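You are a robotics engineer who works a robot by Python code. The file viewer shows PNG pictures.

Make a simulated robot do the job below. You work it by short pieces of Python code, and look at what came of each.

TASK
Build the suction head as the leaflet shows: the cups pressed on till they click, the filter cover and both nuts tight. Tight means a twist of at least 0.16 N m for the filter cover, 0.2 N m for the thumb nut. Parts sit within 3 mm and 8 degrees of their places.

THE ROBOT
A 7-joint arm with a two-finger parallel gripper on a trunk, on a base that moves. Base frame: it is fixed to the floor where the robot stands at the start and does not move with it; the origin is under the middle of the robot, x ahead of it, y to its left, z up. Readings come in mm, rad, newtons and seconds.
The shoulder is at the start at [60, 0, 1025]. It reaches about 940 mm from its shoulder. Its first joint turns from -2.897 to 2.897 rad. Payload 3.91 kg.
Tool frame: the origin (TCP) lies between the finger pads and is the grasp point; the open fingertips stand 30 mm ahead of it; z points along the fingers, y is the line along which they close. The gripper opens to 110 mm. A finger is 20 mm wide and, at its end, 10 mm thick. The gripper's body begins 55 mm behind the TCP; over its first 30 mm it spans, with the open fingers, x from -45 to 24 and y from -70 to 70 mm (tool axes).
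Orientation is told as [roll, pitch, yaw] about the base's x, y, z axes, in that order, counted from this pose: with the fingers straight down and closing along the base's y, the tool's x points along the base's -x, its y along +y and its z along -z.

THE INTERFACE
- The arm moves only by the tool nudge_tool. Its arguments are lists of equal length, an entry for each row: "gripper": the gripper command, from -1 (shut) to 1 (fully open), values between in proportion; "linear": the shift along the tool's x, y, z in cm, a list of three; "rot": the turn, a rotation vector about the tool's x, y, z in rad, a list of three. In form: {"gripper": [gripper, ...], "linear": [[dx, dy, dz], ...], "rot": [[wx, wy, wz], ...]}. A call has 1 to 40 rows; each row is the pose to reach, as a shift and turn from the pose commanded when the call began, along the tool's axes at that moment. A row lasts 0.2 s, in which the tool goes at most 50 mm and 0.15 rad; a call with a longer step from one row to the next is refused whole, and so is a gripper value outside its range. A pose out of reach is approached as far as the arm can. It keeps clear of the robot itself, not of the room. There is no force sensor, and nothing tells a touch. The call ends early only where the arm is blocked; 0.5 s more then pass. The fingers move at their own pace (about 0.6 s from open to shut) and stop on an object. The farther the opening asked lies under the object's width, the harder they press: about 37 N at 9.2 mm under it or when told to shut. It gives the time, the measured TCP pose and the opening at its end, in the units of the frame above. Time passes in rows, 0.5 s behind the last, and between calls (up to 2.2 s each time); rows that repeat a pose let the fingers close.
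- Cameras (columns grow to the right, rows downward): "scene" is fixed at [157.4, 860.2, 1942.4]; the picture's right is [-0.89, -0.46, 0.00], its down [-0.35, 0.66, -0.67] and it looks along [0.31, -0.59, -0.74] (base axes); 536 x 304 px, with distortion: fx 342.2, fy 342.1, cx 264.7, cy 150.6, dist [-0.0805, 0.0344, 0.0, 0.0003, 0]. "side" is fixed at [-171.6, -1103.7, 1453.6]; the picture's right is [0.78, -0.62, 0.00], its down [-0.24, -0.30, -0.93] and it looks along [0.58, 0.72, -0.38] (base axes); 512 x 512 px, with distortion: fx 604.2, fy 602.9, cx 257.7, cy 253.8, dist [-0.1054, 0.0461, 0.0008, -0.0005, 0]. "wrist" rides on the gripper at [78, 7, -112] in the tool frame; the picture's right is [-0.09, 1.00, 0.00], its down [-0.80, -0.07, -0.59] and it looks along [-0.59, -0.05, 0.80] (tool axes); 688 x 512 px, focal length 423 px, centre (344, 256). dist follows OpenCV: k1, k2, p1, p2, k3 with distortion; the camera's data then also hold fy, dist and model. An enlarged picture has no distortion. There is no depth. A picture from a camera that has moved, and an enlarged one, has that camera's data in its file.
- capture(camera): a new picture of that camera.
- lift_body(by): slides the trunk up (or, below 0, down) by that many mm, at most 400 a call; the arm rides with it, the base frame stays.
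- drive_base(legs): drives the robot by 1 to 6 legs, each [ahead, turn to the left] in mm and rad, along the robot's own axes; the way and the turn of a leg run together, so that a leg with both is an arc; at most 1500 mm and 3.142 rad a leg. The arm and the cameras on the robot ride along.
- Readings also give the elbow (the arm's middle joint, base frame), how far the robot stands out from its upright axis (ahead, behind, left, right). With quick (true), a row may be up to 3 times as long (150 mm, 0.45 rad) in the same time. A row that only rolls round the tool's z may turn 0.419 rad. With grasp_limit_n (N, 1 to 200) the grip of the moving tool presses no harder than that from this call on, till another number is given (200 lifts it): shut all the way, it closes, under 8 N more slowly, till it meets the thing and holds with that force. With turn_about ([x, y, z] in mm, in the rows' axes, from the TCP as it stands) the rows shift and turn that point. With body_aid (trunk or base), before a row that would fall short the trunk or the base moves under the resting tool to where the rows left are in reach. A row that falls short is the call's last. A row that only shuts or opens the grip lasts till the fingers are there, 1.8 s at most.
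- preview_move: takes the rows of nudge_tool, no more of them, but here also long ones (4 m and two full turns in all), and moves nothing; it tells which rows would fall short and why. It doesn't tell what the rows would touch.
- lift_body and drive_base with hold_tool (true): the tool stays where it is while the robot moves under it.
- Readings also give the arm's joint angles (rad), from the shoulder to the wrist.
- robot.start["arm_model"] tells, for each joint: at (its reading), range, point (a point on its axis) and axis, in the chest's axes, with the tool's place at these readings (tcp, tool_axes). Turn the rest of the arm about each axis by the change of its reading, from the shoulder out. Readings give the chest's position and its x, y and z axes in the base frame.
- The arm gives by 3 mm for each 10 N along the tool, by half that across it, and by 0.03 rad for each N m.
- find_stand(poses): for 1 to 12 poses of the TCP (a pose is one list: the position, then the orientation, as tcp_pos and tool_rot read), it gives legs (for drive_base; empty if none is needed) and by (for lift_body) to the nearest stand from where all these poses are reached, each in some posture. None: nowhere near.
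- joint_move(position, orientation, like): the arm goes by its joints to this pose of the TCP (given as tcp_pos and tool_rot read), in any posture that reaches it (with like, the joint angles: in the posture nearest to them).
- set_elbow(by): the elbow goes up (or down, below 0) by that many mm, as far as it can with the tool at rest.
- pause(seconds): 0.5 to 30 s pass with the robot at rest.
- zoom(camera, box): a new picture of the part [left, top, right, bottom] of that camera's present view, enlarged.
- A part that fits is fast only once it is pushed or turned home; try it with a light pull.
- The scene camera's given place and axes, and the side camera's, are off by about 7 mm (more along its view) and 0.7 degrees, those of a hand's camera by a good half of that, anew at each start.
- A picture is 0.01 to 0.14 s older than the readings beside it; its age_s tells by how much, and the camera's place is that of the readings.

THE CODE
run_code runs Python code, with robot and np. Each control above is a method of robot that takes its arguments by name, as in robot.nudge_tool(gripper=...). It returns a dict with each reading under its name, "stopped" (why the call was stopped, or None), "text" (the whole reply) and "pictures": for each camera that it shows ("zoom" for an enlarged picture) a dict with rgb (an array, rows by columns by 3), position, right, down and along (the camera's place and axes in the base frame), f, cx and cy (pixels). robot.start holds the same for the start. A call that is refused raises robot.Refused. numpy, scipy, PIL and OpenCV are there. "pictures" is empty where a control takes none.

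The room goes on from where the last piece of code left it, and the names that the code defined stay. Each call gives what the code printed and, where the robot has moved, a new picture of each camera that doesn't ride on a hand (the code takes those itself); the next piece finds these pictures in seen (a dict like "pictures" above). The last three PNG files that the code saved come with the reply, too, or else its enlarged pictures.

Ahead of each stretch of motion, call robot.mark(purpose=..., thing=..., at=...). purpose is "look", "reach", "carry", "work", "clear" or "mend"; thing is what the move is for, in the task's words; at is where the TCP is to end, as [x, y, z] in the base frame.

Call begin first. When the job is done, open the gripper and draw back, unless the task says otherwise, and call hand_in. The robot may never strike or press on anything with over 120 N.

Request:
begin()

```text
The code runs in /workdir/runs/start0.
time: 0.0
tcp_pos: [210.4, -269.9, 1194.4]
tool_rot: [-0.001, -0.001, 0.0]
gripper_width: 110.1
joint angles: [0.199, -0.291, -0.663, 1.904, -0.178, 1.471, -0.824]
elbow: [-26.3, -6.0, 1393.3]
trunk travel left (down, up): [-470.0, 140.0]
robot x, y, heading: [-1.2, 0.7, -0.004]
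stands out: [266.0, 250.0, 258.0, 340.0]
chest position: [-0.4, -0.2, 1024.3]
chest axes: [[1.0, 0.0, 0.0], [0.0, 1.0, 0.0], [0.0, 0.0, 1.0]]
at 0 s; pictures: scene, side
```

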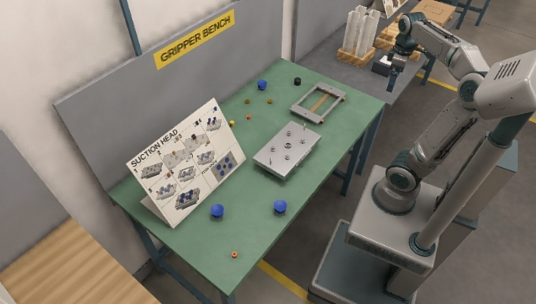

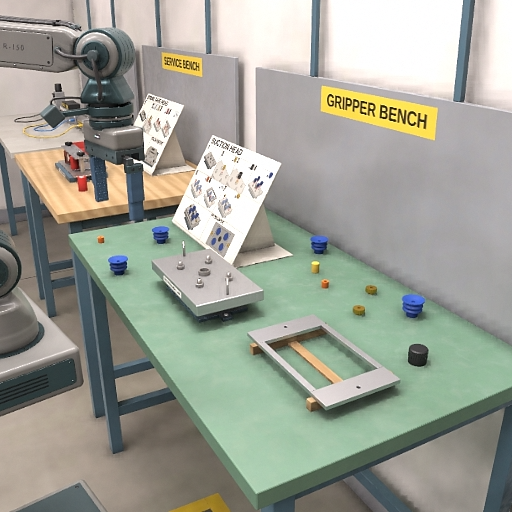

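```python
from PIL import Image
import cv2
print(robot.start.keys())
print(robot.start['arm_model'])
def sv(p,name):
    Image.fromarray(p['rgb']).save(name)
z=robot.zoom(camera='scene',box=[120,90,255,235]); p=z['pictures']['zoom']; print(p['rgb'].shape); sv(p,'a.png')
z=robot.zoom(camera='side',box=[165,130,295,270]); p=z['pictures']['zoom']; print(p['rgb'].shape); sv(p,'b.png')
z=robot.capture(camera='wrist'); p=z['pictures']['wrist']; print({k:v for k,v in p.items() if k!='rgb'}); sv(p,'c.png')
```

```text
dict_keys(['stopped', 'text', 'time', 'tcp_pos', 'tool_rot', 'gripper_width', 'joint angles', 'elbow', 'trunk travel left (down, up)', 'robot x, y, heading', 'stands out', 'chest position', 'chest axes', 'pictures', 'arm_model'])
{'at': [0.19932, -0.2913, -0.66305, 1.90468, -0.17855, 1.47061, -0.82362], 'range': [[-2.86234, 2.86234], [-1.46608, 2.05949], [-2.56563, 2.56563], [0.03491, 2.56563], [-2.86234, 2.86234], [-2.00713, 2.00713], [-3.00197, 3.00197]], 'point': [[60.0, 0.0, -159.9], [60.0, 0.0, 0.1], [27.9, 6.5, 109.3], [-23.6, -6.9, 372.6], [49.8, -95.9, 398.4], [210.7, -269.6, 374.6], [210.7, -269.6, 304.6]], 'axis': [[0.0, 0.0, -1.0], [0.1981, 0.9802, 0.0], [-0.2815, 0.0569, 0.9579], [0.734, 0.6557, 0.1768], [0.6762, -0.7299, -0.1001], [0.7336, 0.6796, 0.0001], [0.0, 0.0001, -1.0]], 'slides': [False, False, False, False, False, False, False], 'tcp': [210.7, -269.6, 169.6], 'tool_axes': [[-1.0, 0.0, 0.0], [0.0, 1.0, 0.0001], [0.0, 0.0001, -1.0]]}
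(306, 536, 3)
(512, 512, 3)
{'position': array([ 131.7, -262.7, 1306.4]), 'right': array([8.90e-02, 9.96e-01, 2.00e-04]), 'down': array([ 0.8007, -0.0717,  0.5946]), 'along': array([ 0.5923, -0.0527, -0.804 ]), 'f': 423.1, 'cx': 344.0, 'cy': 256.0, 'age_s': 0.027}
at 0 s; pictures: a.png, b.png, c.png
```

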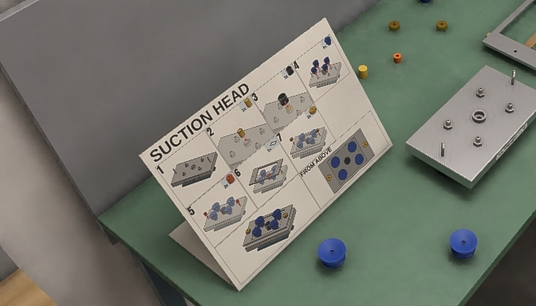

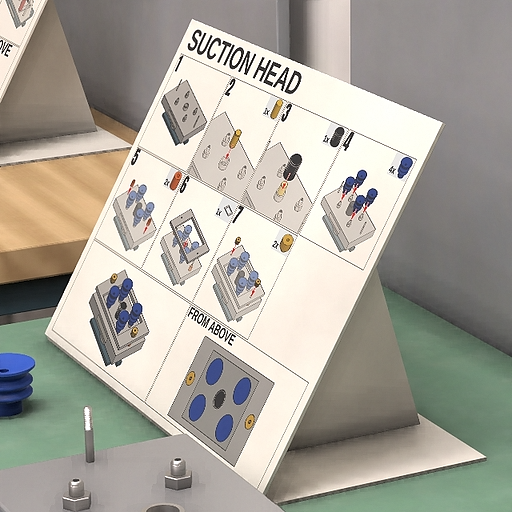

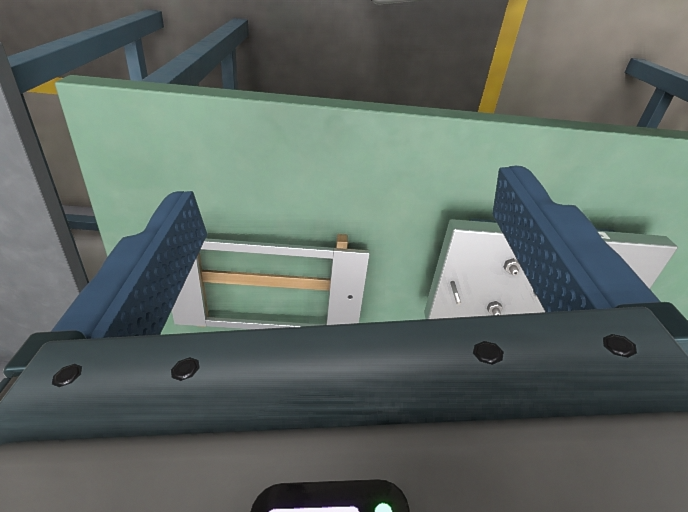

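```python
def zoom(cam,box,name=None):
    z=robot.zoom(camera=cam,box=box); p=z['pictures']['zoom']
    if name: sv(p,name)
    return p
def up(p,name,k=2):
    im=cv2.resize(p['rgb'],None,fx=k,fy=k,interpolation=cv2.INTER_CUBIC); Image.fromarray(im).save(name)
p=zoom('side',[196,135,266,205]);up(p,'a.png')
p=zoom('side',[180,165,250,235]);up(p,'b.png')
p=zoom('side',[178,195,248,265]);up(p,'c.png')
print({k:v for k,v in p.items() if k!='rgb'})
```

```text
{'position': array([ -171.6, -1103.7,  1453.6]), 'right': array([ 0.7823, -0.6229,  0.    ]), 'down': array([-0.2363, -0.2967, -0.9253]), 'along': array([ 0.5764,  0.7238, -0.3793]), 'f': 4399.7, 'cx': 582.1, 'cy': 430.4, 'age_s': 0.122}
at 0 s; pictures: a.png, b.png, c.png
```

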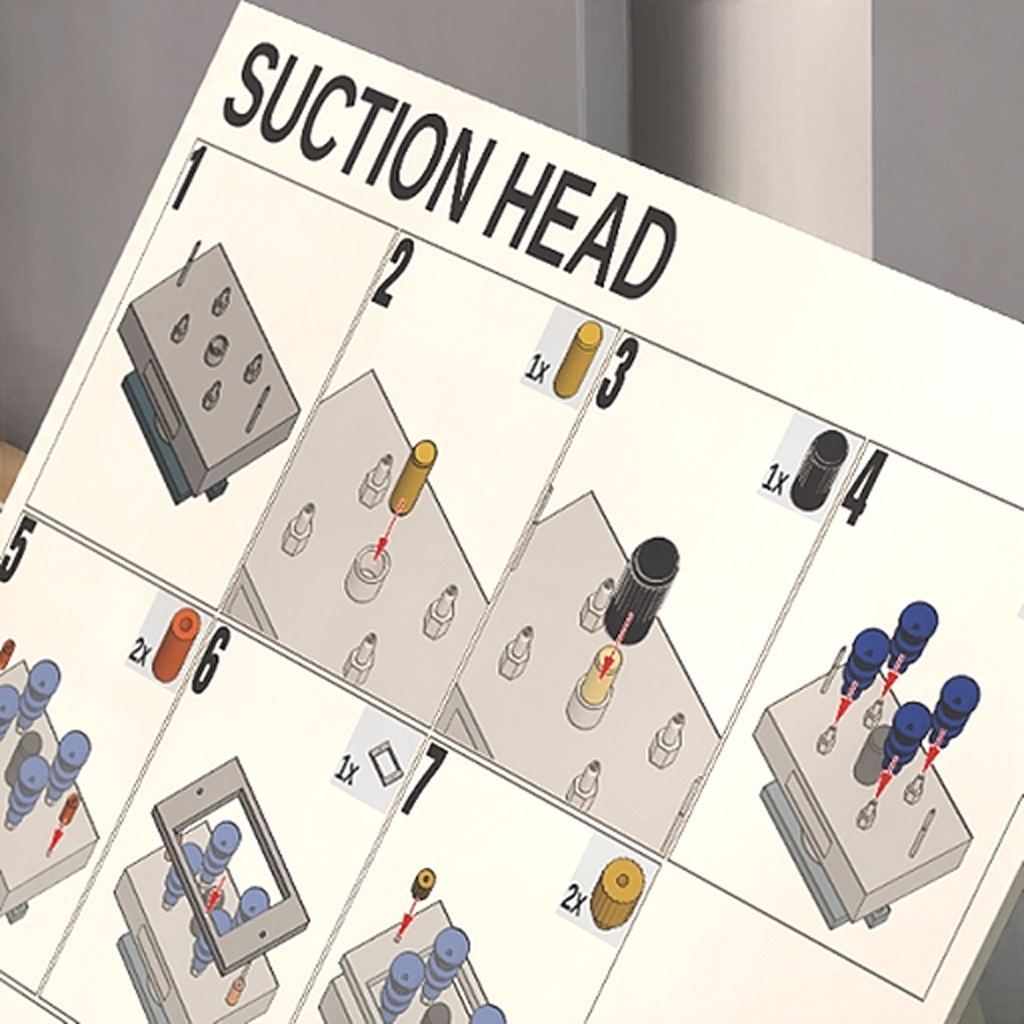

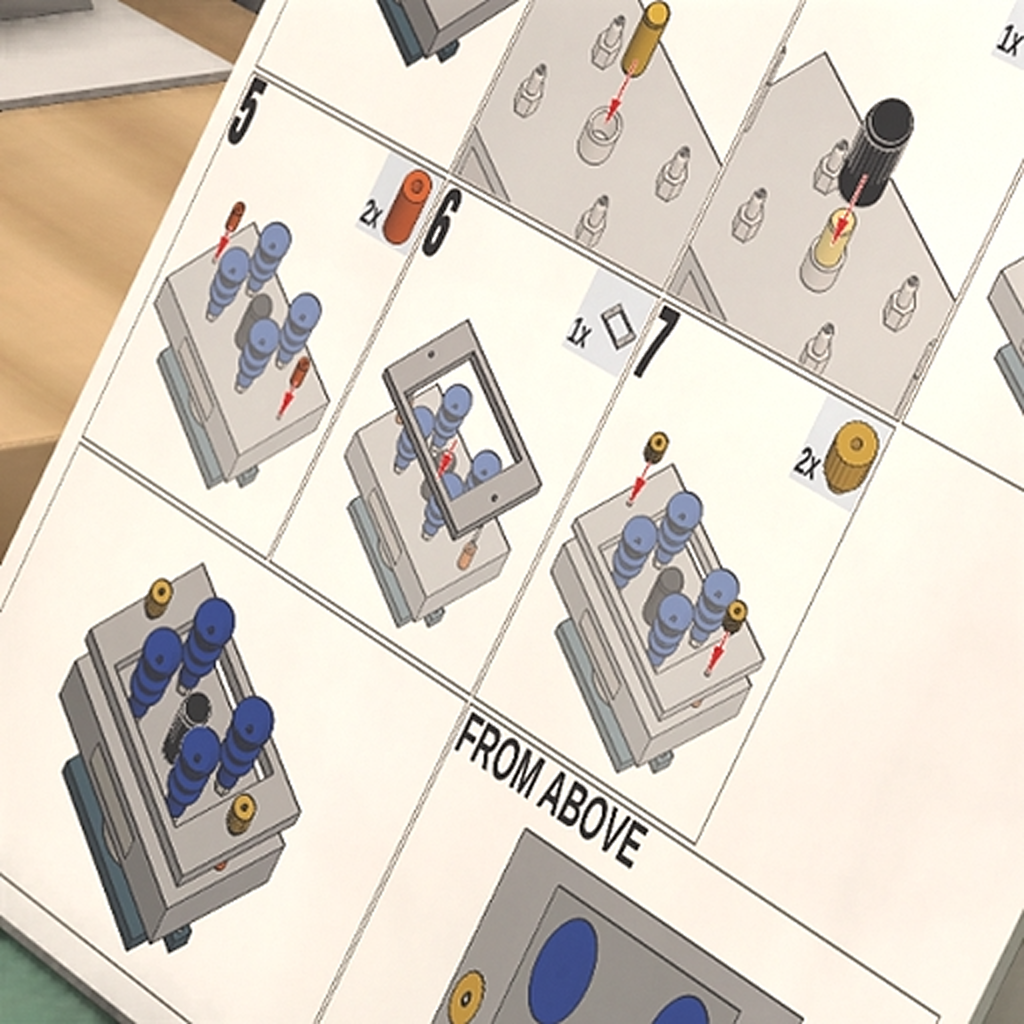

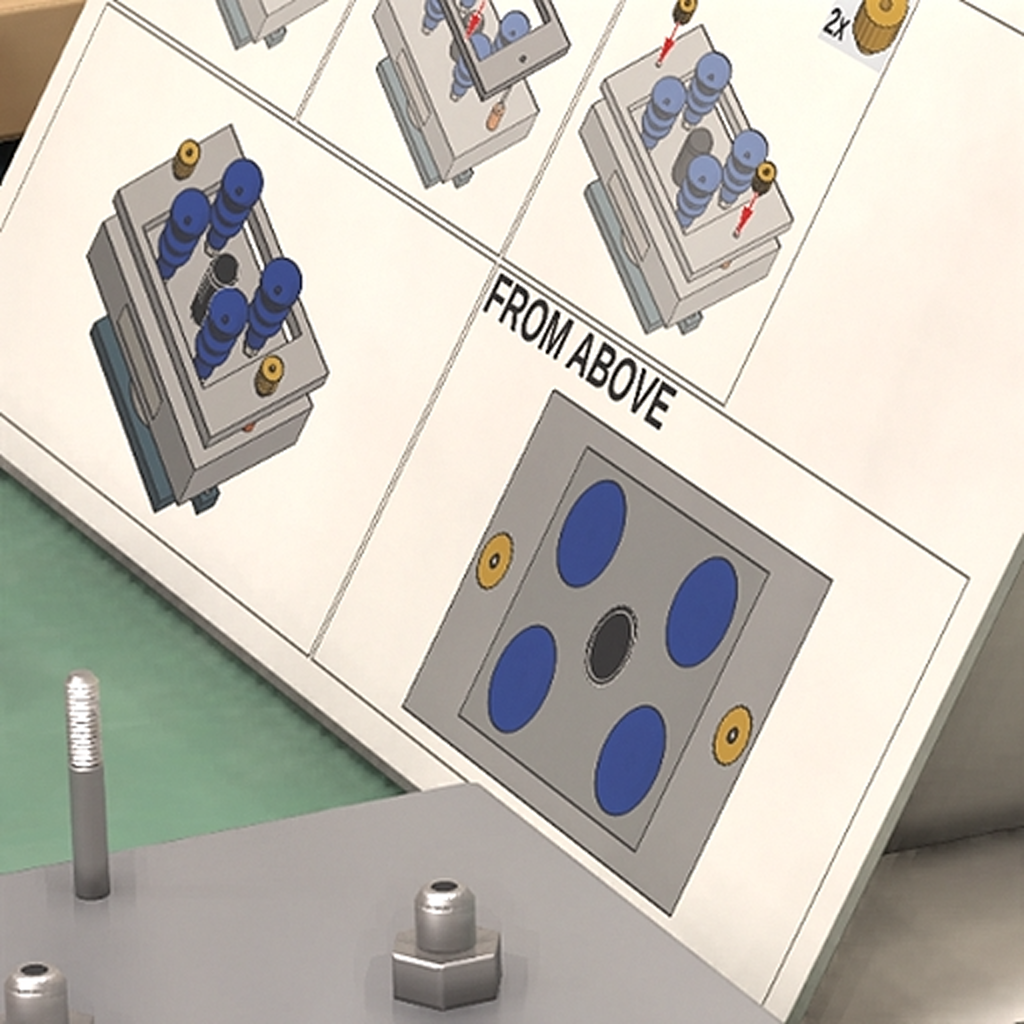

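```python
Z={}
Z['s_plate']=zoom('side',[145,222,270,347]);up(Z['s_plate'],'a.png')
Z['s_parts']=zoom('side',[300,225,440,365]);up(Z['s_parts'],'b.png')
Z['s_frame']=zoom('side',[240,280,440,480]);up(Z['s_frame'],'c.png')
```

```text
at 0 s; pictures: a.png, b.png, c.png
```

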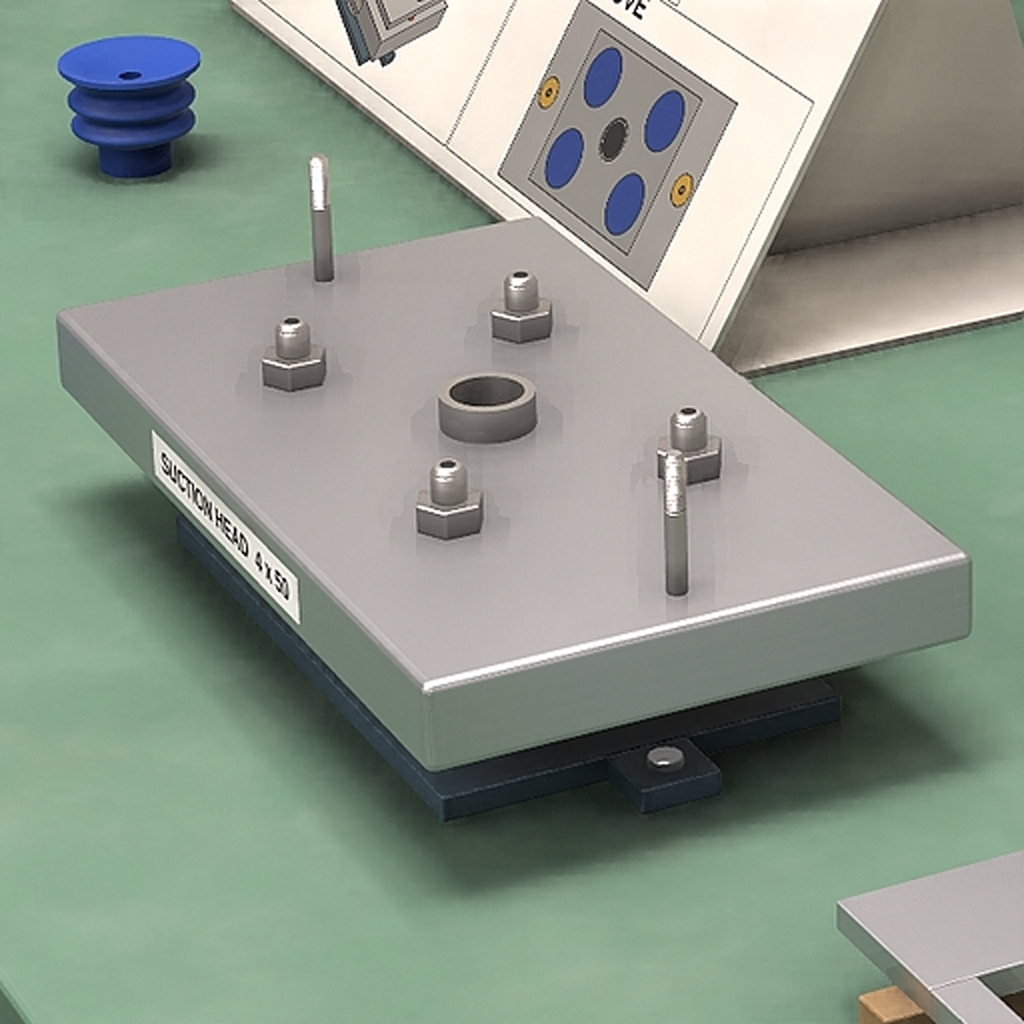

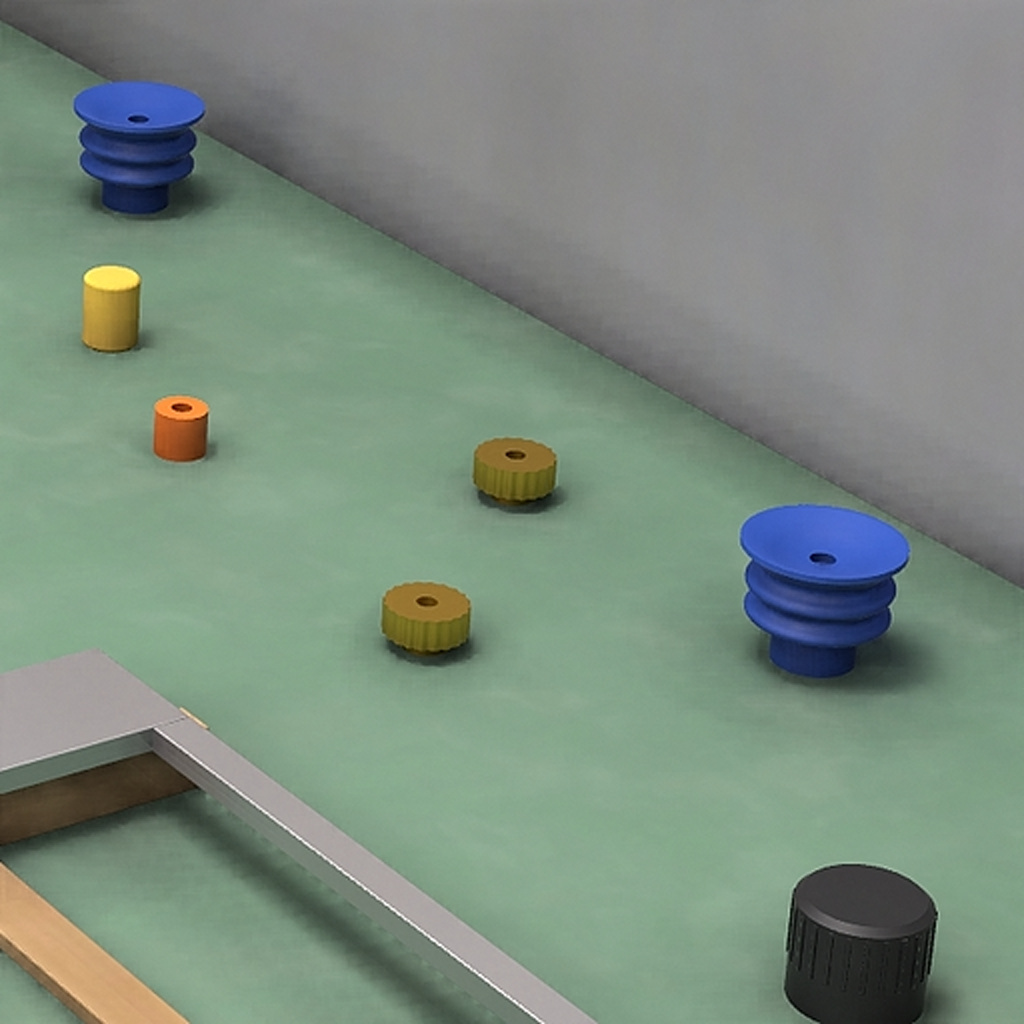

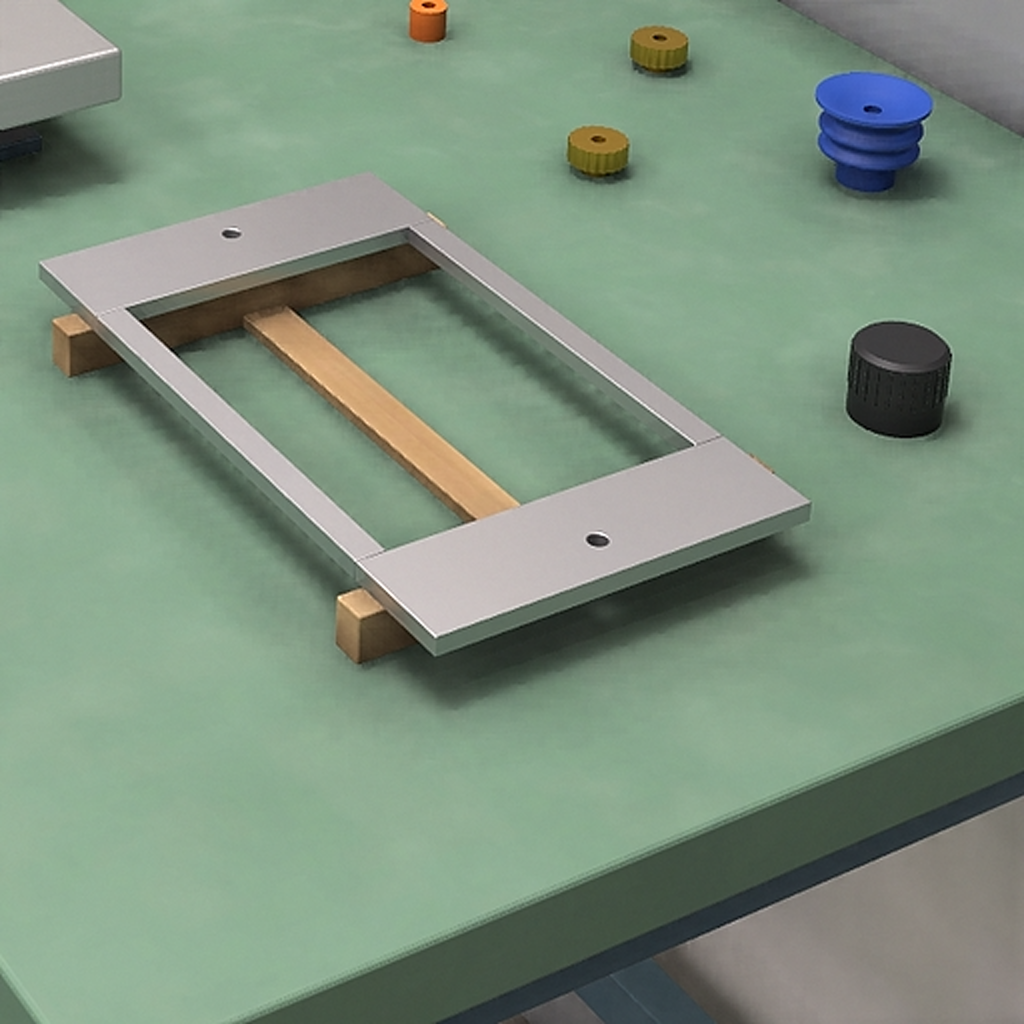

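```python
Z['c_plate']=zoom('scene',[235,115,340,185]);up(Z['c_plate'],'a.png')
Z['c_parts']=zoom('scene',[220,65,360,145]);up(Z['c_parts'],'b.png')
Z['c_left']=zoom('scene',[185,190,315,265]);up(Z['c_left'],'c.png')
for k in Z: print(k,Z[k]['rgb'].shape,Z[k]['f'],Z[k]['cx'],Z[k]['cy'])
```

```text
s_plate (512, 512, 3) 2457.4 461.4 130.1
s_parts (512, 512, 3) 2173.8 -152.5 105.5
s_frame (512, 512, 3) 1505.0 45.8 -65.5
c_plate (306, 536, 3) 1489.5 168.1 155.6
c_parts (306, 536, 3) 1294.5 170.9 327.3
c_left (306, 536, 3) 1370.5 327.8 -158.0
at 0 s; pictures: a.png, b.png, c.png
```

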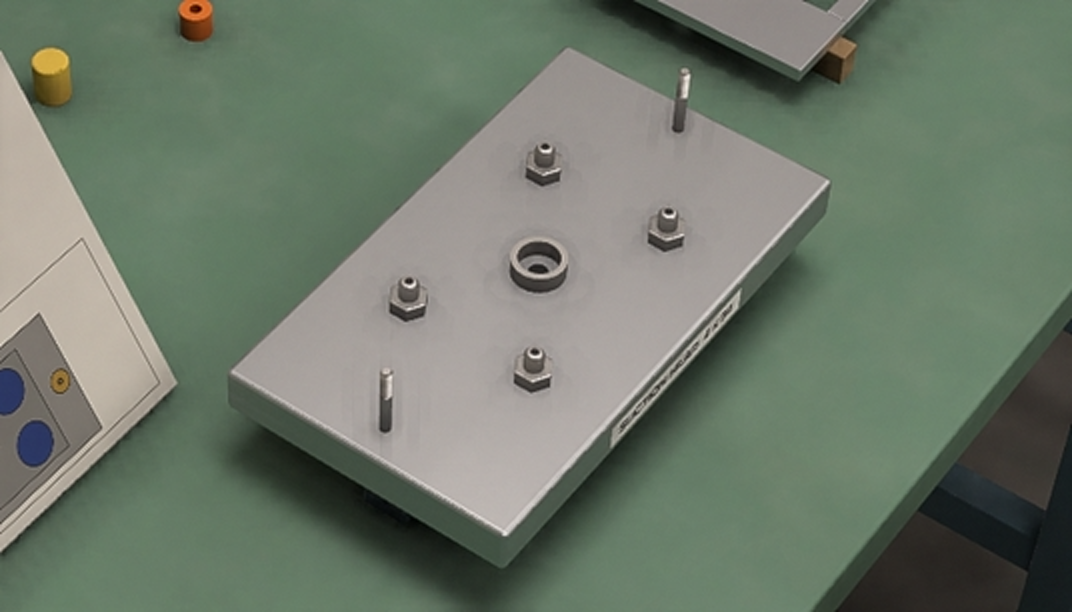

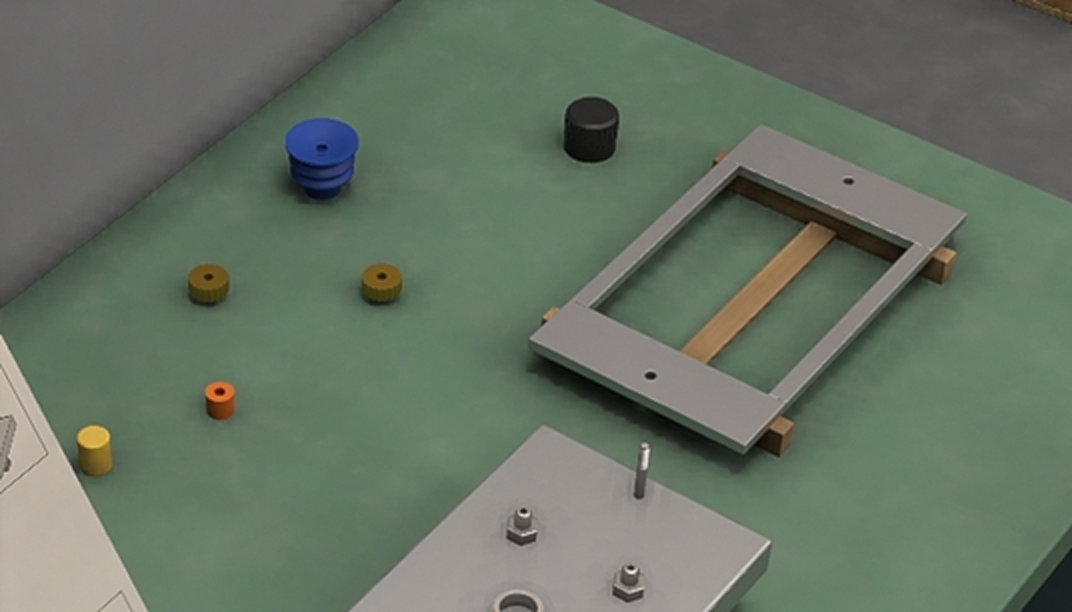

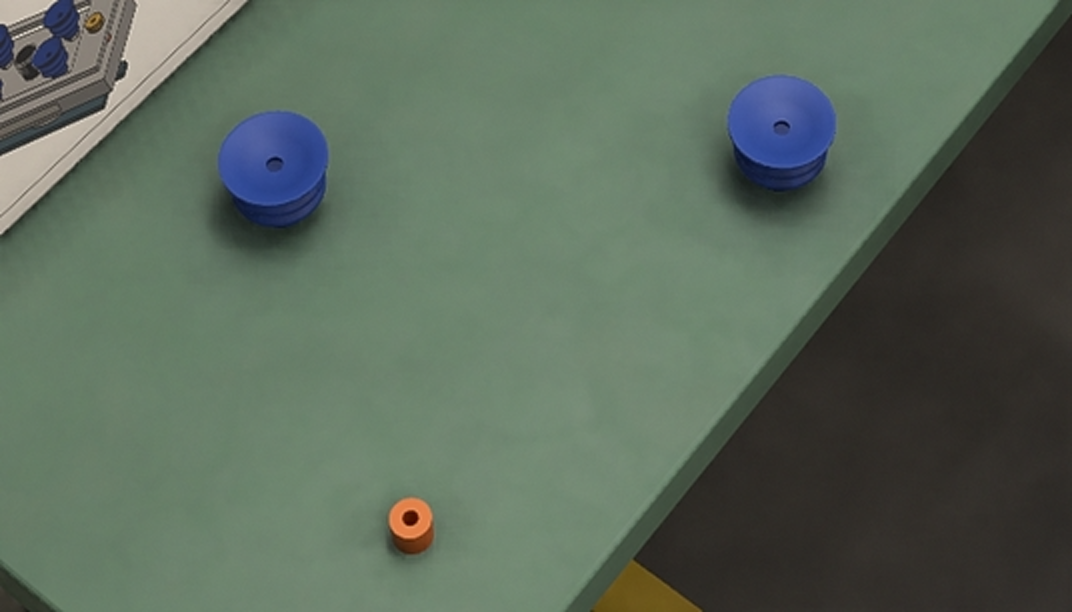

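```python
Z['s_left']=zoom('side',[85,200,185,300]);up(Z['s_left'],'a.png')
Z['w_plate']=zoom('wrist',[410,190,690,340]);up(Z['w_plate'],'b.png',1.5)
Z['w_frame']=zoom('wrist',[160,190,390,340]);up(Z['w_frame'],'c.png',1.5)
for k in Z: print(k,Z[k]['rgb'].shape,Z[k]['f'],Z[k]['cx'],Z[k]['cy'])
```

```text
Traceback (most recent call last):
  File "code5", line 3, in <module>
    Z['w_plate']=zoom('wrist',[410,190,690,340]);up(Z['w_plate'],'b.png',1.5)
                 ~~~~^^^^^^^^^^^^^^^^^^^^^^^^^^^
  File "code2", line 3, in zoom
    z=robot.zoom(camera=cam,box=box); p=z['pictures']['zoom']
Refused: 690 is not a number from 0 to 688
at 0 s; pictures: a.png
```

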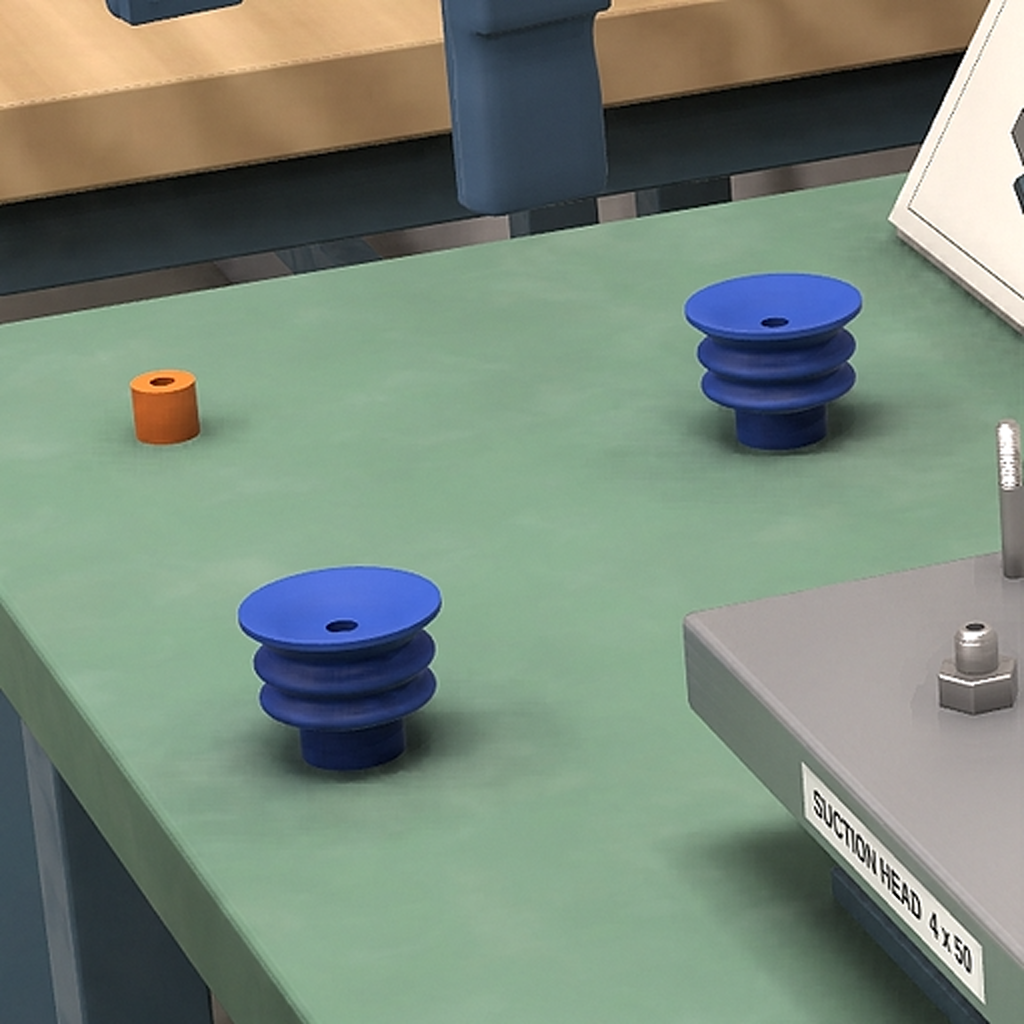

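```python
Z['w_plate']=zoom('wrist',[410,190,688,340]);up(Z['w_plate'],'a.png',2)
Z['w_frame']=zoom('wrist',[160,190,390,340]);up(Z['w_frame'],'b.png',2)
Z['s_grip']=zoom('side',[50,90,190,230]);up(Z['s_grip'],'c.png',2)
for k in Z: print(k,Z[k]['rgb'].shape,Z[k]['f'],Z[k]['cx'],Z[k]['cy'])
```

```text
s_plate (512, 512, 3) 2457.4 461.4 130.1
s_parts (512, 512, 3) 2173.8 -152.5 105.5
s_frame (512, 512, 3) 1505.0 45.8 -65.5
c_plate (306, 536, 3) 1489.5 168.1 155.6
c_parts (306, 536, 3) 1294.5 170.9 327.3
c_left (306, 536, 3) 1370.5 327.8 -158.0
s_left (512, 512, 3) 3048.7 879.0 275.7
w_plate (512, 688, 3) 1047.0 -163.3 233.7
w_frame (512, 688, 3) 1265.5 550.4 229.1
s_grip (512, 512, 3) 2149.6 753.1 596.4
at 0 s; pictures: a.png, b.png, c.png
```

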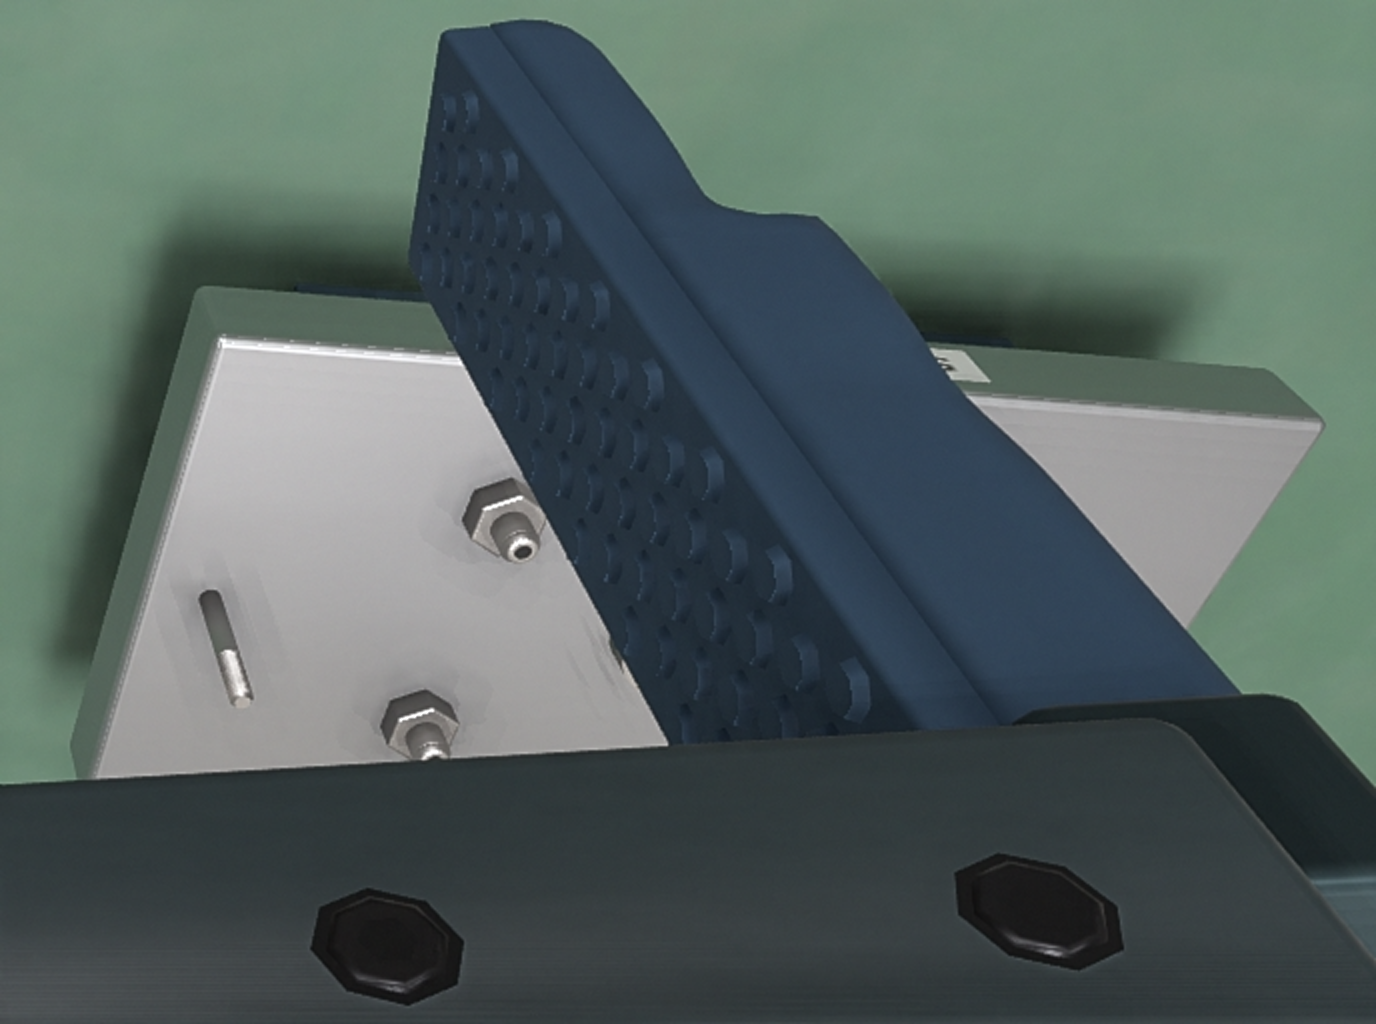

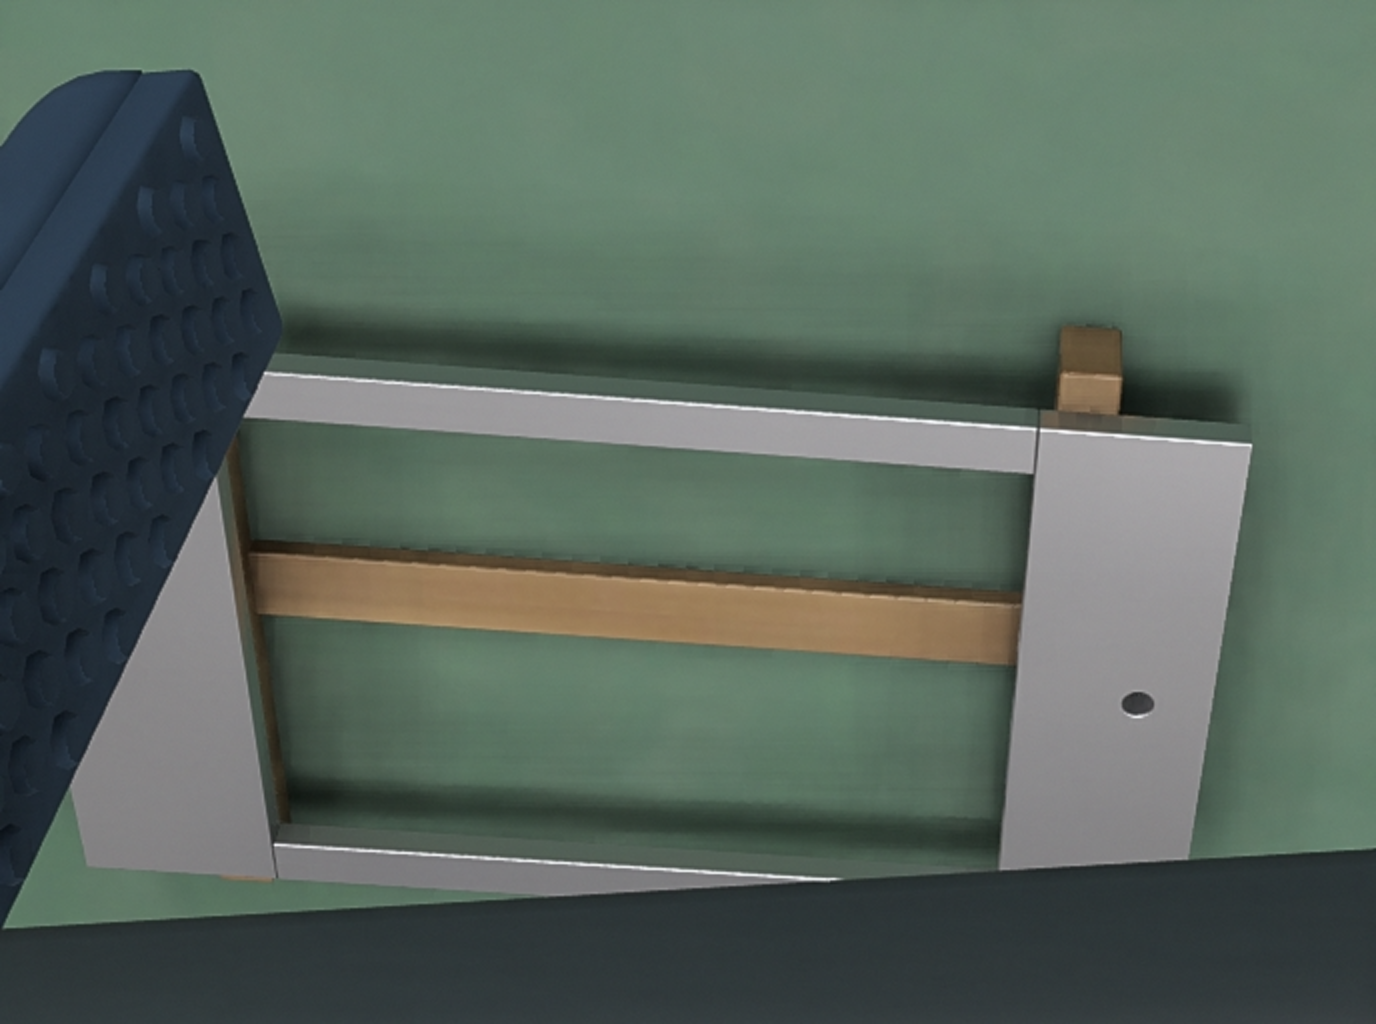

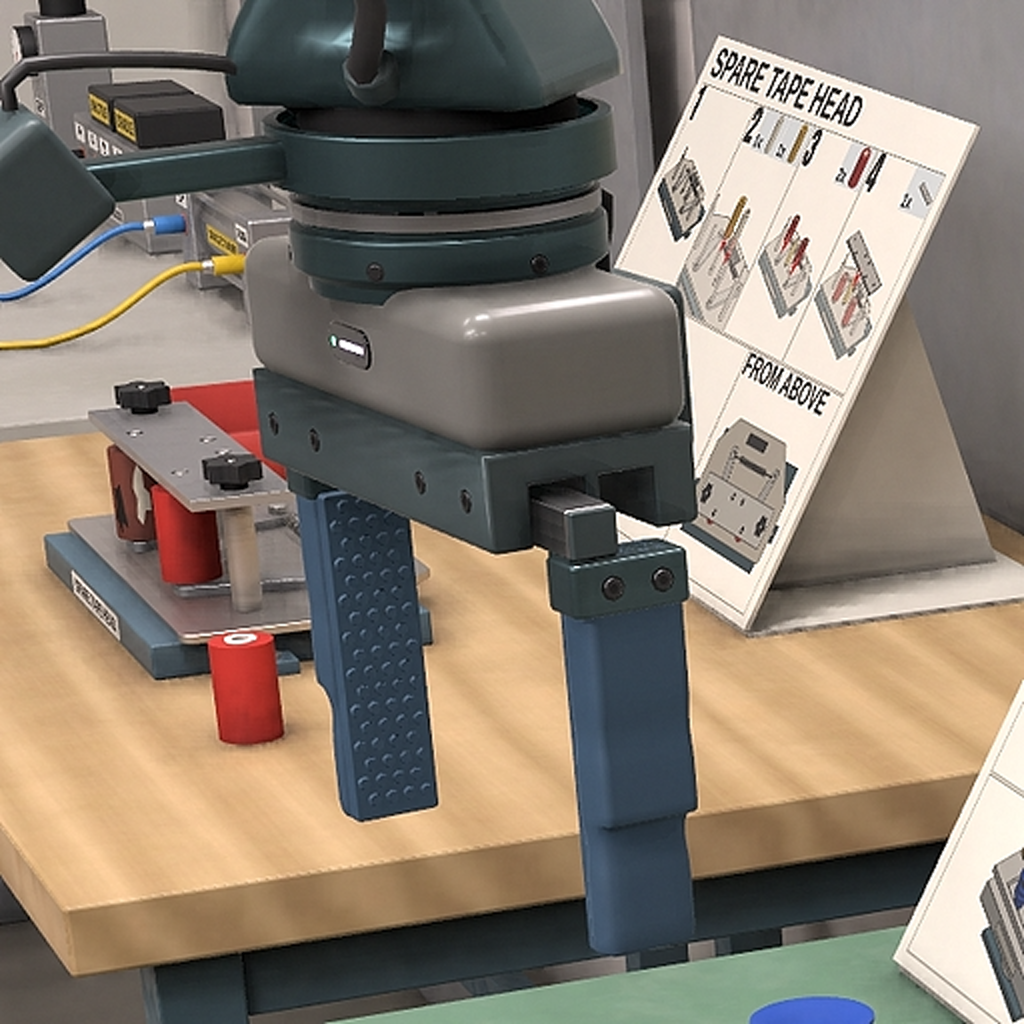

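```python
from scipy.spatial.transform import Rotation as Rot
from scipy.optimize import least_squares
np.set_printoptions(precision=2,suppress=True,linewidth=160)
R0=np.diag([-1.,1,-1])
def Rtool(rpy): return Rot.from_euler('xyz',rpy).as_matrix()@R0
def camR(p):
    M=np.array([p['right'],p['down'],p['along']]).T
    u,s,vt=np.linalg.svd(M); return u@vt
for k in Z:
    Z[k]['cam']={'s':'side','c':'scene','w':'wrist'}[k[0]]
    Z[k]['tcp']=np.array(robot.start['tcp_pos']); Z[k]['Rt']=Rtool(robot.start['tool_rot'])
OBS=[]
def add(k,d,s=2.,sig=0.7):
    for n,(u,v) in d.items(): OBS.append((k,n,u/s,v/s,sig))
add('s_plate',dict(sL=(318,158),sLb=(323,278),sR=(674,454),sRb=(677,592),nNL=(291,321),nFL=(520,275),nNR=(447,465),nFR=(688,411),sock=(487,391)))
add('c_plate',dict(sL=(386,372),sLb=(385,428),sR=(685,72),sRb=(679,128),nFR=(545,147),nNR=(668,212),nFL=(409,283),nNL=(535,353),sock=(539,258)))
add('w_plate',dict(sR=(241,702),sRb=(210,598),nNR=(522,550)))
add('s_frame',dict(hL=(231,233),hR=(597,539),fNL=(39,263),fFL=(368,172),fNR=(437,640),fFR=(811,502)))
add('c_parts',dict(hL=(650,375),hR=(849,181),fNL=(744,446),fFL=(529,340),fNR=(967,213),fFR=(761,125)))
add('w_frame',dict(hL=(1137,704),fNL=(1251,445),fFR=(87,865)))
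add('s_parts',dict(filt=(112,278),spA=(181,408),nut1=(515,455),nut2=(427,601),cupR=(825,542),cover=(864,896)))
add('c_parts',dict(filt=(93,437),spA=(220,392),nut1=(208,277),nut2=(381,276),cupR=(322,142),cover=(592,113)))
add('s_left',dict(spB=(162,381),cupL1=(773,305),cupL2=(339,606)))
add('c_left',dict(spB=(410,518),cupL1=(273,158),cupL2=(781,121)))
CORR={c:np.zeros(6) for c in ['scene','side','wrist']}
def campose(p,corr=None):
    c=(corr or CORR)[p['cam']]
    R=camR(p); return np.array(p['position'])+R@c[:3], R@Rot.from_rotvec(c[3:]).as_matrix()
def proj(p,X,corr=None):
    o,R=campose(p,corr); q=(np.asarray(X)-o)@R
    return np.stack([p['cx']+p['f']*q[...,0]/q[...,2],p['cy']+p['f']*q[...,1]/q[...,2]],-1)
def ray(p,u,v,corr=None):
    o,R=campose(p,corr); d=R@np.array([(u-p['cx'])/p['f'],(v-p['cy'])/p['f'],1]); return o,d/np.linalg.norm(d)
def onz(p,u,v,z):
    o,d=ray(p,u,v); return o+d*(z-o[2])/d[2]
def tri(rs):
    A=np.zeros((3,3));b=np.zeros(3)
    for o,d in rs:
        M=np.eye(3)-np.outer(d,d);A+=M;b+=M@o
    return np.linalg.solve(A,b)
names=sorted({o[1] for o in OBS})
P={n:tri([ray(Z[o[0]],o[2],o[3]) for o in OBS if o[1]==n]) for n in names}
LEVEL=[['nNL','nFL','nNR','nFR'],['sL','sR'],['sLb','sRb'],['hL','hR','fNL','fFL','fNR','fFR'],['spA','spB'],['nut1','nut2'],['cupR','cupL1','cupL2']]
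TOOLOBS=[] # (pic, point in tool frame, u,v,sig)
def bundle(verbose=True):
    global CORR,P,COV
    names=sorted({o[1] for o in OBS if sum(1 for q in OBS if q[1]==o[1])>1})
    for n in names:
        if n not in P: P[n]=tri([ray(Z[o[0]],o[2],o[3]) for o in OBS if o[1]==n])
    cs=['scene','side','wrist']
    x0=np.concatenate([CORR[c] for c in cs]+[P[n] for n in names])
    obs=[o for o in OBS if o[1] in names]
    def un(x): return {c:x[6*i:6*i+6] for i,c in enumerate(cs)},{n:x[18+3*i:21+3*i] for i,n in enumerate(names)}
    def res(x):
        C,Q=un(x); r=[]
        for k,n,u,v,s in obs: r+=list((proj(Z[k],Q[n],C)-[u,v])/s)
        for k,X,u,v,s in TOOLOBS: r+=list((proj(Z[k],Z[k]['tcp']+Z[k]['Rt']@np.array(X),C)-[u,v])/s)
        for c in cs:
            f=0.55 if c=='wrist' else 1
            r+=list(C[c][:3]/(np.array([4,4,7])*f))+list(C[c][3:]/(0.008*f))
        for L in LEVEL:
            zs=np.array([Q[n][2] for n in L if n in Q]); r+=list((zs-zs.mean())/0.2)
        return np.array(r)
    s=least_squares(res,x0,x_scale='jac'); C,Q=un(s.x); CORR=C; P.update(Q)
    COV=np.linalg.inv(s.jac.T@s.jac); sd=np.sqrt(np.diag(COV))
    if verbose:
        for c in cs: print(c,C[c][:3],C[c][3:]*57.3)
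        for i,n in enumerate(names): print(n,P[n],sd[18+3*i:21+3*i])
        r=s.fun[:2*len(obs)].reshape(-1,2); print('rms',np.sqrt((r**2).mean()))
        for o,e in zip(obs,r):
            if np.abs(e).max()>2: print('big',o[:2],e)
        print('tool',s.fun[2*len(obs):2*len(obs)+2*len(TOOLOBS)])
bundle()
print(onz(Z['s_parts'],139.5/2,105/2,P['cupR'][2]))
Z['c_grip']=zoom('scene',[365,35,435,100]);up(Z['c_grip'],'a.png',2)
```

```text
scene [-1.07  0.23  0.56] [-0.37  0.11  0.04]
side [-1.66 -0.56 -0.44] [ 0.03 -0.12  0.08]
wrist [-0.48  0.06  0.47] [-0.08 -0.05 -0.25]
cover [ 682.86 -517.45  853.34] [3.94 3.26 3.64]
cupL1 [620.98 349.74 862.9 ] [3.79 3.55 3.57]
cupL2 [424.4  224.36 862.87] [3.18 3.06 3.54]
cupR [ 826.61 -391.22  862.88] [4.31 3.3  3.56]
fFL [ 623.25 -286.61  850.92] [3.6  2.89 3.56]
fFR [ 575.28 -562.01  850.94] [3.53 3.19 3.57]
fNL [ 467.42 -259.99  850.88] [3.12 2.53 3.56]
fNR [ 418.7  -536.29  850.91] [3.13 2.94 3.57]
filt [822.21 -84.8  848.79] [4.21 3.2  3.69]
hL [ 542.56 -291.22  850.99] [3.36 2.67 3.56]
hR [ 500.45 -530.73  850.99] [3.35 3.01 3.57]
nFL [561.32  14.03 904.94] [3.32 2.83 3.33]
nFR [542.26 -96.37 904.98] [3.24 2.72 3.33]
nNL [490.54  26.14 904.98] [3.15 2.77 3.33]
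nNR [471.16 -84.6  904.91] [3.06 2.67 3.32]
nut1 [ 840.22 -257.89  838.46] [4.31 3.23 3.68]
nut2 [ 740.41 -311.12  838.47] [3.96 3.08 3.67]
sL [537.45  84.61 926.45] [3.27 2.89 3.28]
sLb [537.28  85.06 887.32] [3.31 2.9  3.4 ]
sR [ 495.49 -155.64  926.5 ] [3.08 2.57 3.27]
sRb [ 495.22 -155.63  887.27] [3.13 2.61 3.39]
sock [516.55 -35.24 897.11] [3.19 2.74 3.37]
spA [ 778.66 -164.59  839.61] [4.09 3.1  3.68]
spB [483.56 460.59 839.64] [3.6  3.74 3.69]
rms 0.28154667990935633
tool []
[923.22   7.14 862.88]
at 0 s; pictures: a.png
```

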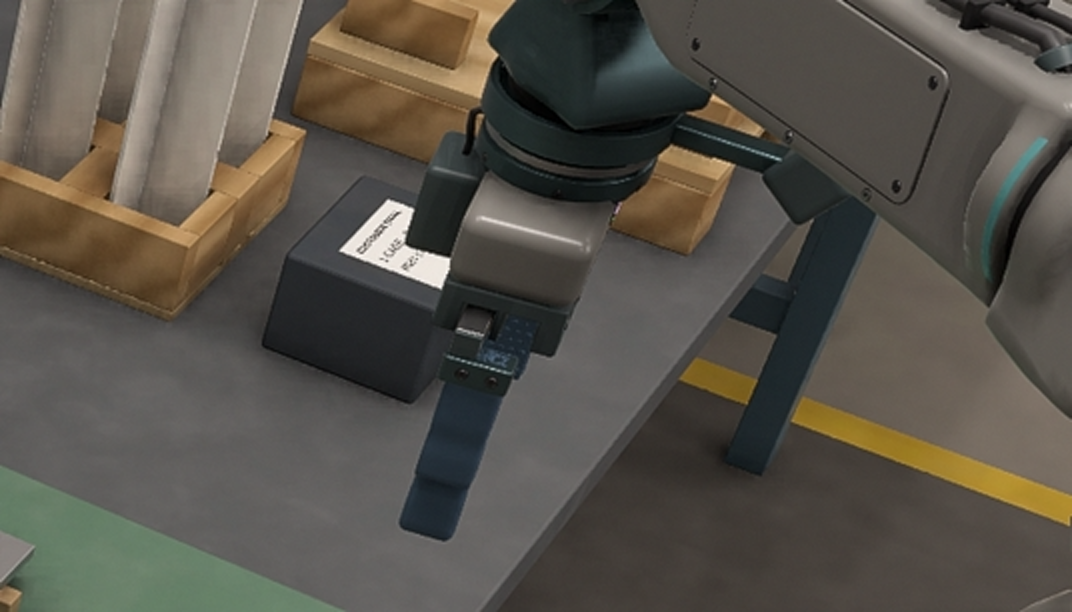

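```python
def tw(p,X): return p['tcp']+np.asarray(X,float)@p['Rt'].T
for k in ['w_plate','w_frame','s_grip','c_grip']:
    if 'cam' not in Z[k]:
        Z[k]['cam']={'s':'side','c':'scene','w':'wrist'}[k[0]];Z[k]['tcp']=np.array(robot.start['tcp_pos']); Z[k]['Rt']=Rtool(robot.start['tool_rot'])
    print(k)
    for X in [(10,55,30),(-10,55,30),(10,-55,30),(-10,-55,30),(10,65,30),(-10,65,30),(10,-65,30),(-10,-65,30)]:
        print('  ',X,2*proj(Z[k],tw(Z[k],X)))
# sizes
def width(k,n,wpx): 
    o,R=campose(Z[k]); return wpx/2*((P[n]-o)@R[:,2])/Z[k]['f']
print('filter',width('s_parts','filt',57),'spacer',width('s_parts','spA',54),'nut',width('s_parts','nut2',88),'cup',width('s_parts','cupR',167),width('s_parts','cupR',150),width('s_parts','cupR',86),'cover',width('s_parts','cover',149))
print('sock',width('s_plate','sock',97),width('s_plate','sock',76),'nip',width('s_plate','nNR',36),'hex',width('s_plate','nNR',66),'stud',width('s_plate','sR',22),'hole',width('s_frame','hR',24),'sp hole',width('s_left','spB',24),'cup hole',width('s_left','cupL2',31),'nuthole',width('s_parts','nut2',22))
```

```text
w_plate
   (10, 55, 30) [423.91  13.54]
   (-10, 55, 30) [391.57 251.3 ]
   (10, -55, 30) [-1059.34   129.38]
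   (-10, -55, 30) [-986.87  350.88]
   (10, 65, 30) [564.4    2.57]
   (-10, 65, 30) [521.75 241.9 ]
   (10, -65, 30) [-1188.77   139.48]
   (-10, -65, 30) [-1107.5    359.59]
w_frame
   (10, 55, 30) [2007.93  -90.38]
   (-10, 55, 30) [1968.84  197.  ]
   (10, -55, 30) [215.15  49.63]
   (-10, -55, 30) [302.74 317.36]
   (10, 65, 30) [2177.75 -103.64]
   (-10, 65, 30) [2126.2   185.64]
   (10, -65, 30) [58.7  61.85]
   (-10, -65, 30) [156.93 327.89]
s_grip
   (10, 55, 30) [356.53 826.68]
   (-10, 55, 30) [438.72 810.09]
   (10, -55, 30) [584.15 950.49]
   (-10, -55, 30) [670.73 930.85]
   (10, 65, 30) [337.68 816.43]
   (-10, 65, 30) [419.49 800.08]
   (10, -65, 30) [606.89 962.86]
   (-10, -65, 30) [693.88 942.9 ]
c_grip
   (10, 55, 30) [448.71 539.07]
   (-10, 55, 30) [398.36 524.22]
   (10, -55, 30) [512.9  390.56]
   (-10, -55, 30) [464.75 377.15]
   (10, 65, 30) [442.53 553.35]
   (-10, 65, 30) [391.98 538.36]
   (10, -65, 30) [518.42 377.8 ]
   (-10, -65, 30) [470.46 364.51]
filter 20.188195394091526 spacer 18.139155626377345 nut 26.97238991246271 cup 50.50286610031847 45.361855778729165 26.00746397980472 cover 39.21335582458596
sock 27.271031771753698 21.36699396549774 nip 9.646188488646546 hex 17.684678895852002 stud 5.690271537038875 hole 8.217317685714542 sp hole 6.865398934106243 cup hole 7.7790685107302435 nuthole 6.743097478115677
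at 0 s; pictures: none, as the robot has not moved
```

```python
def shot(k,cam,box):
    z=robot.zoom(camera=cam,box=[float(b) for b in box]); p=z['pictures']['zoom']; p['cam']=cam
    st=z if 'tcp_pos' in z else LAST
    p['tcp']=np.array(st['tcp_pos']); p['Rt']=Rtool(st['tool_rot']); p['w']=st['gripper_width']; Z[k]=p; return p
LAST=robot.start
z=robot.zoom(camera='side',box=[0,0,512,512]); print(z.keys()); print(z['text'])
up(shot('s_all','side',[0,0,512,512]),'a.png',2)
up(shot('c_all','scene',[0,0,536,304]),'b.png',2.5)
up(shot('s_leaf','side',[160,120,340,300]),'c.png',2)
```

```text
dict_keys(['stopped', 'text', '0.96 times; it has an f, cx and cy of its own', 'pictures'])
0.96 times; it has an f, cx and cy of its own
at 0 s; pictures: a.png, b.png, c.png
```

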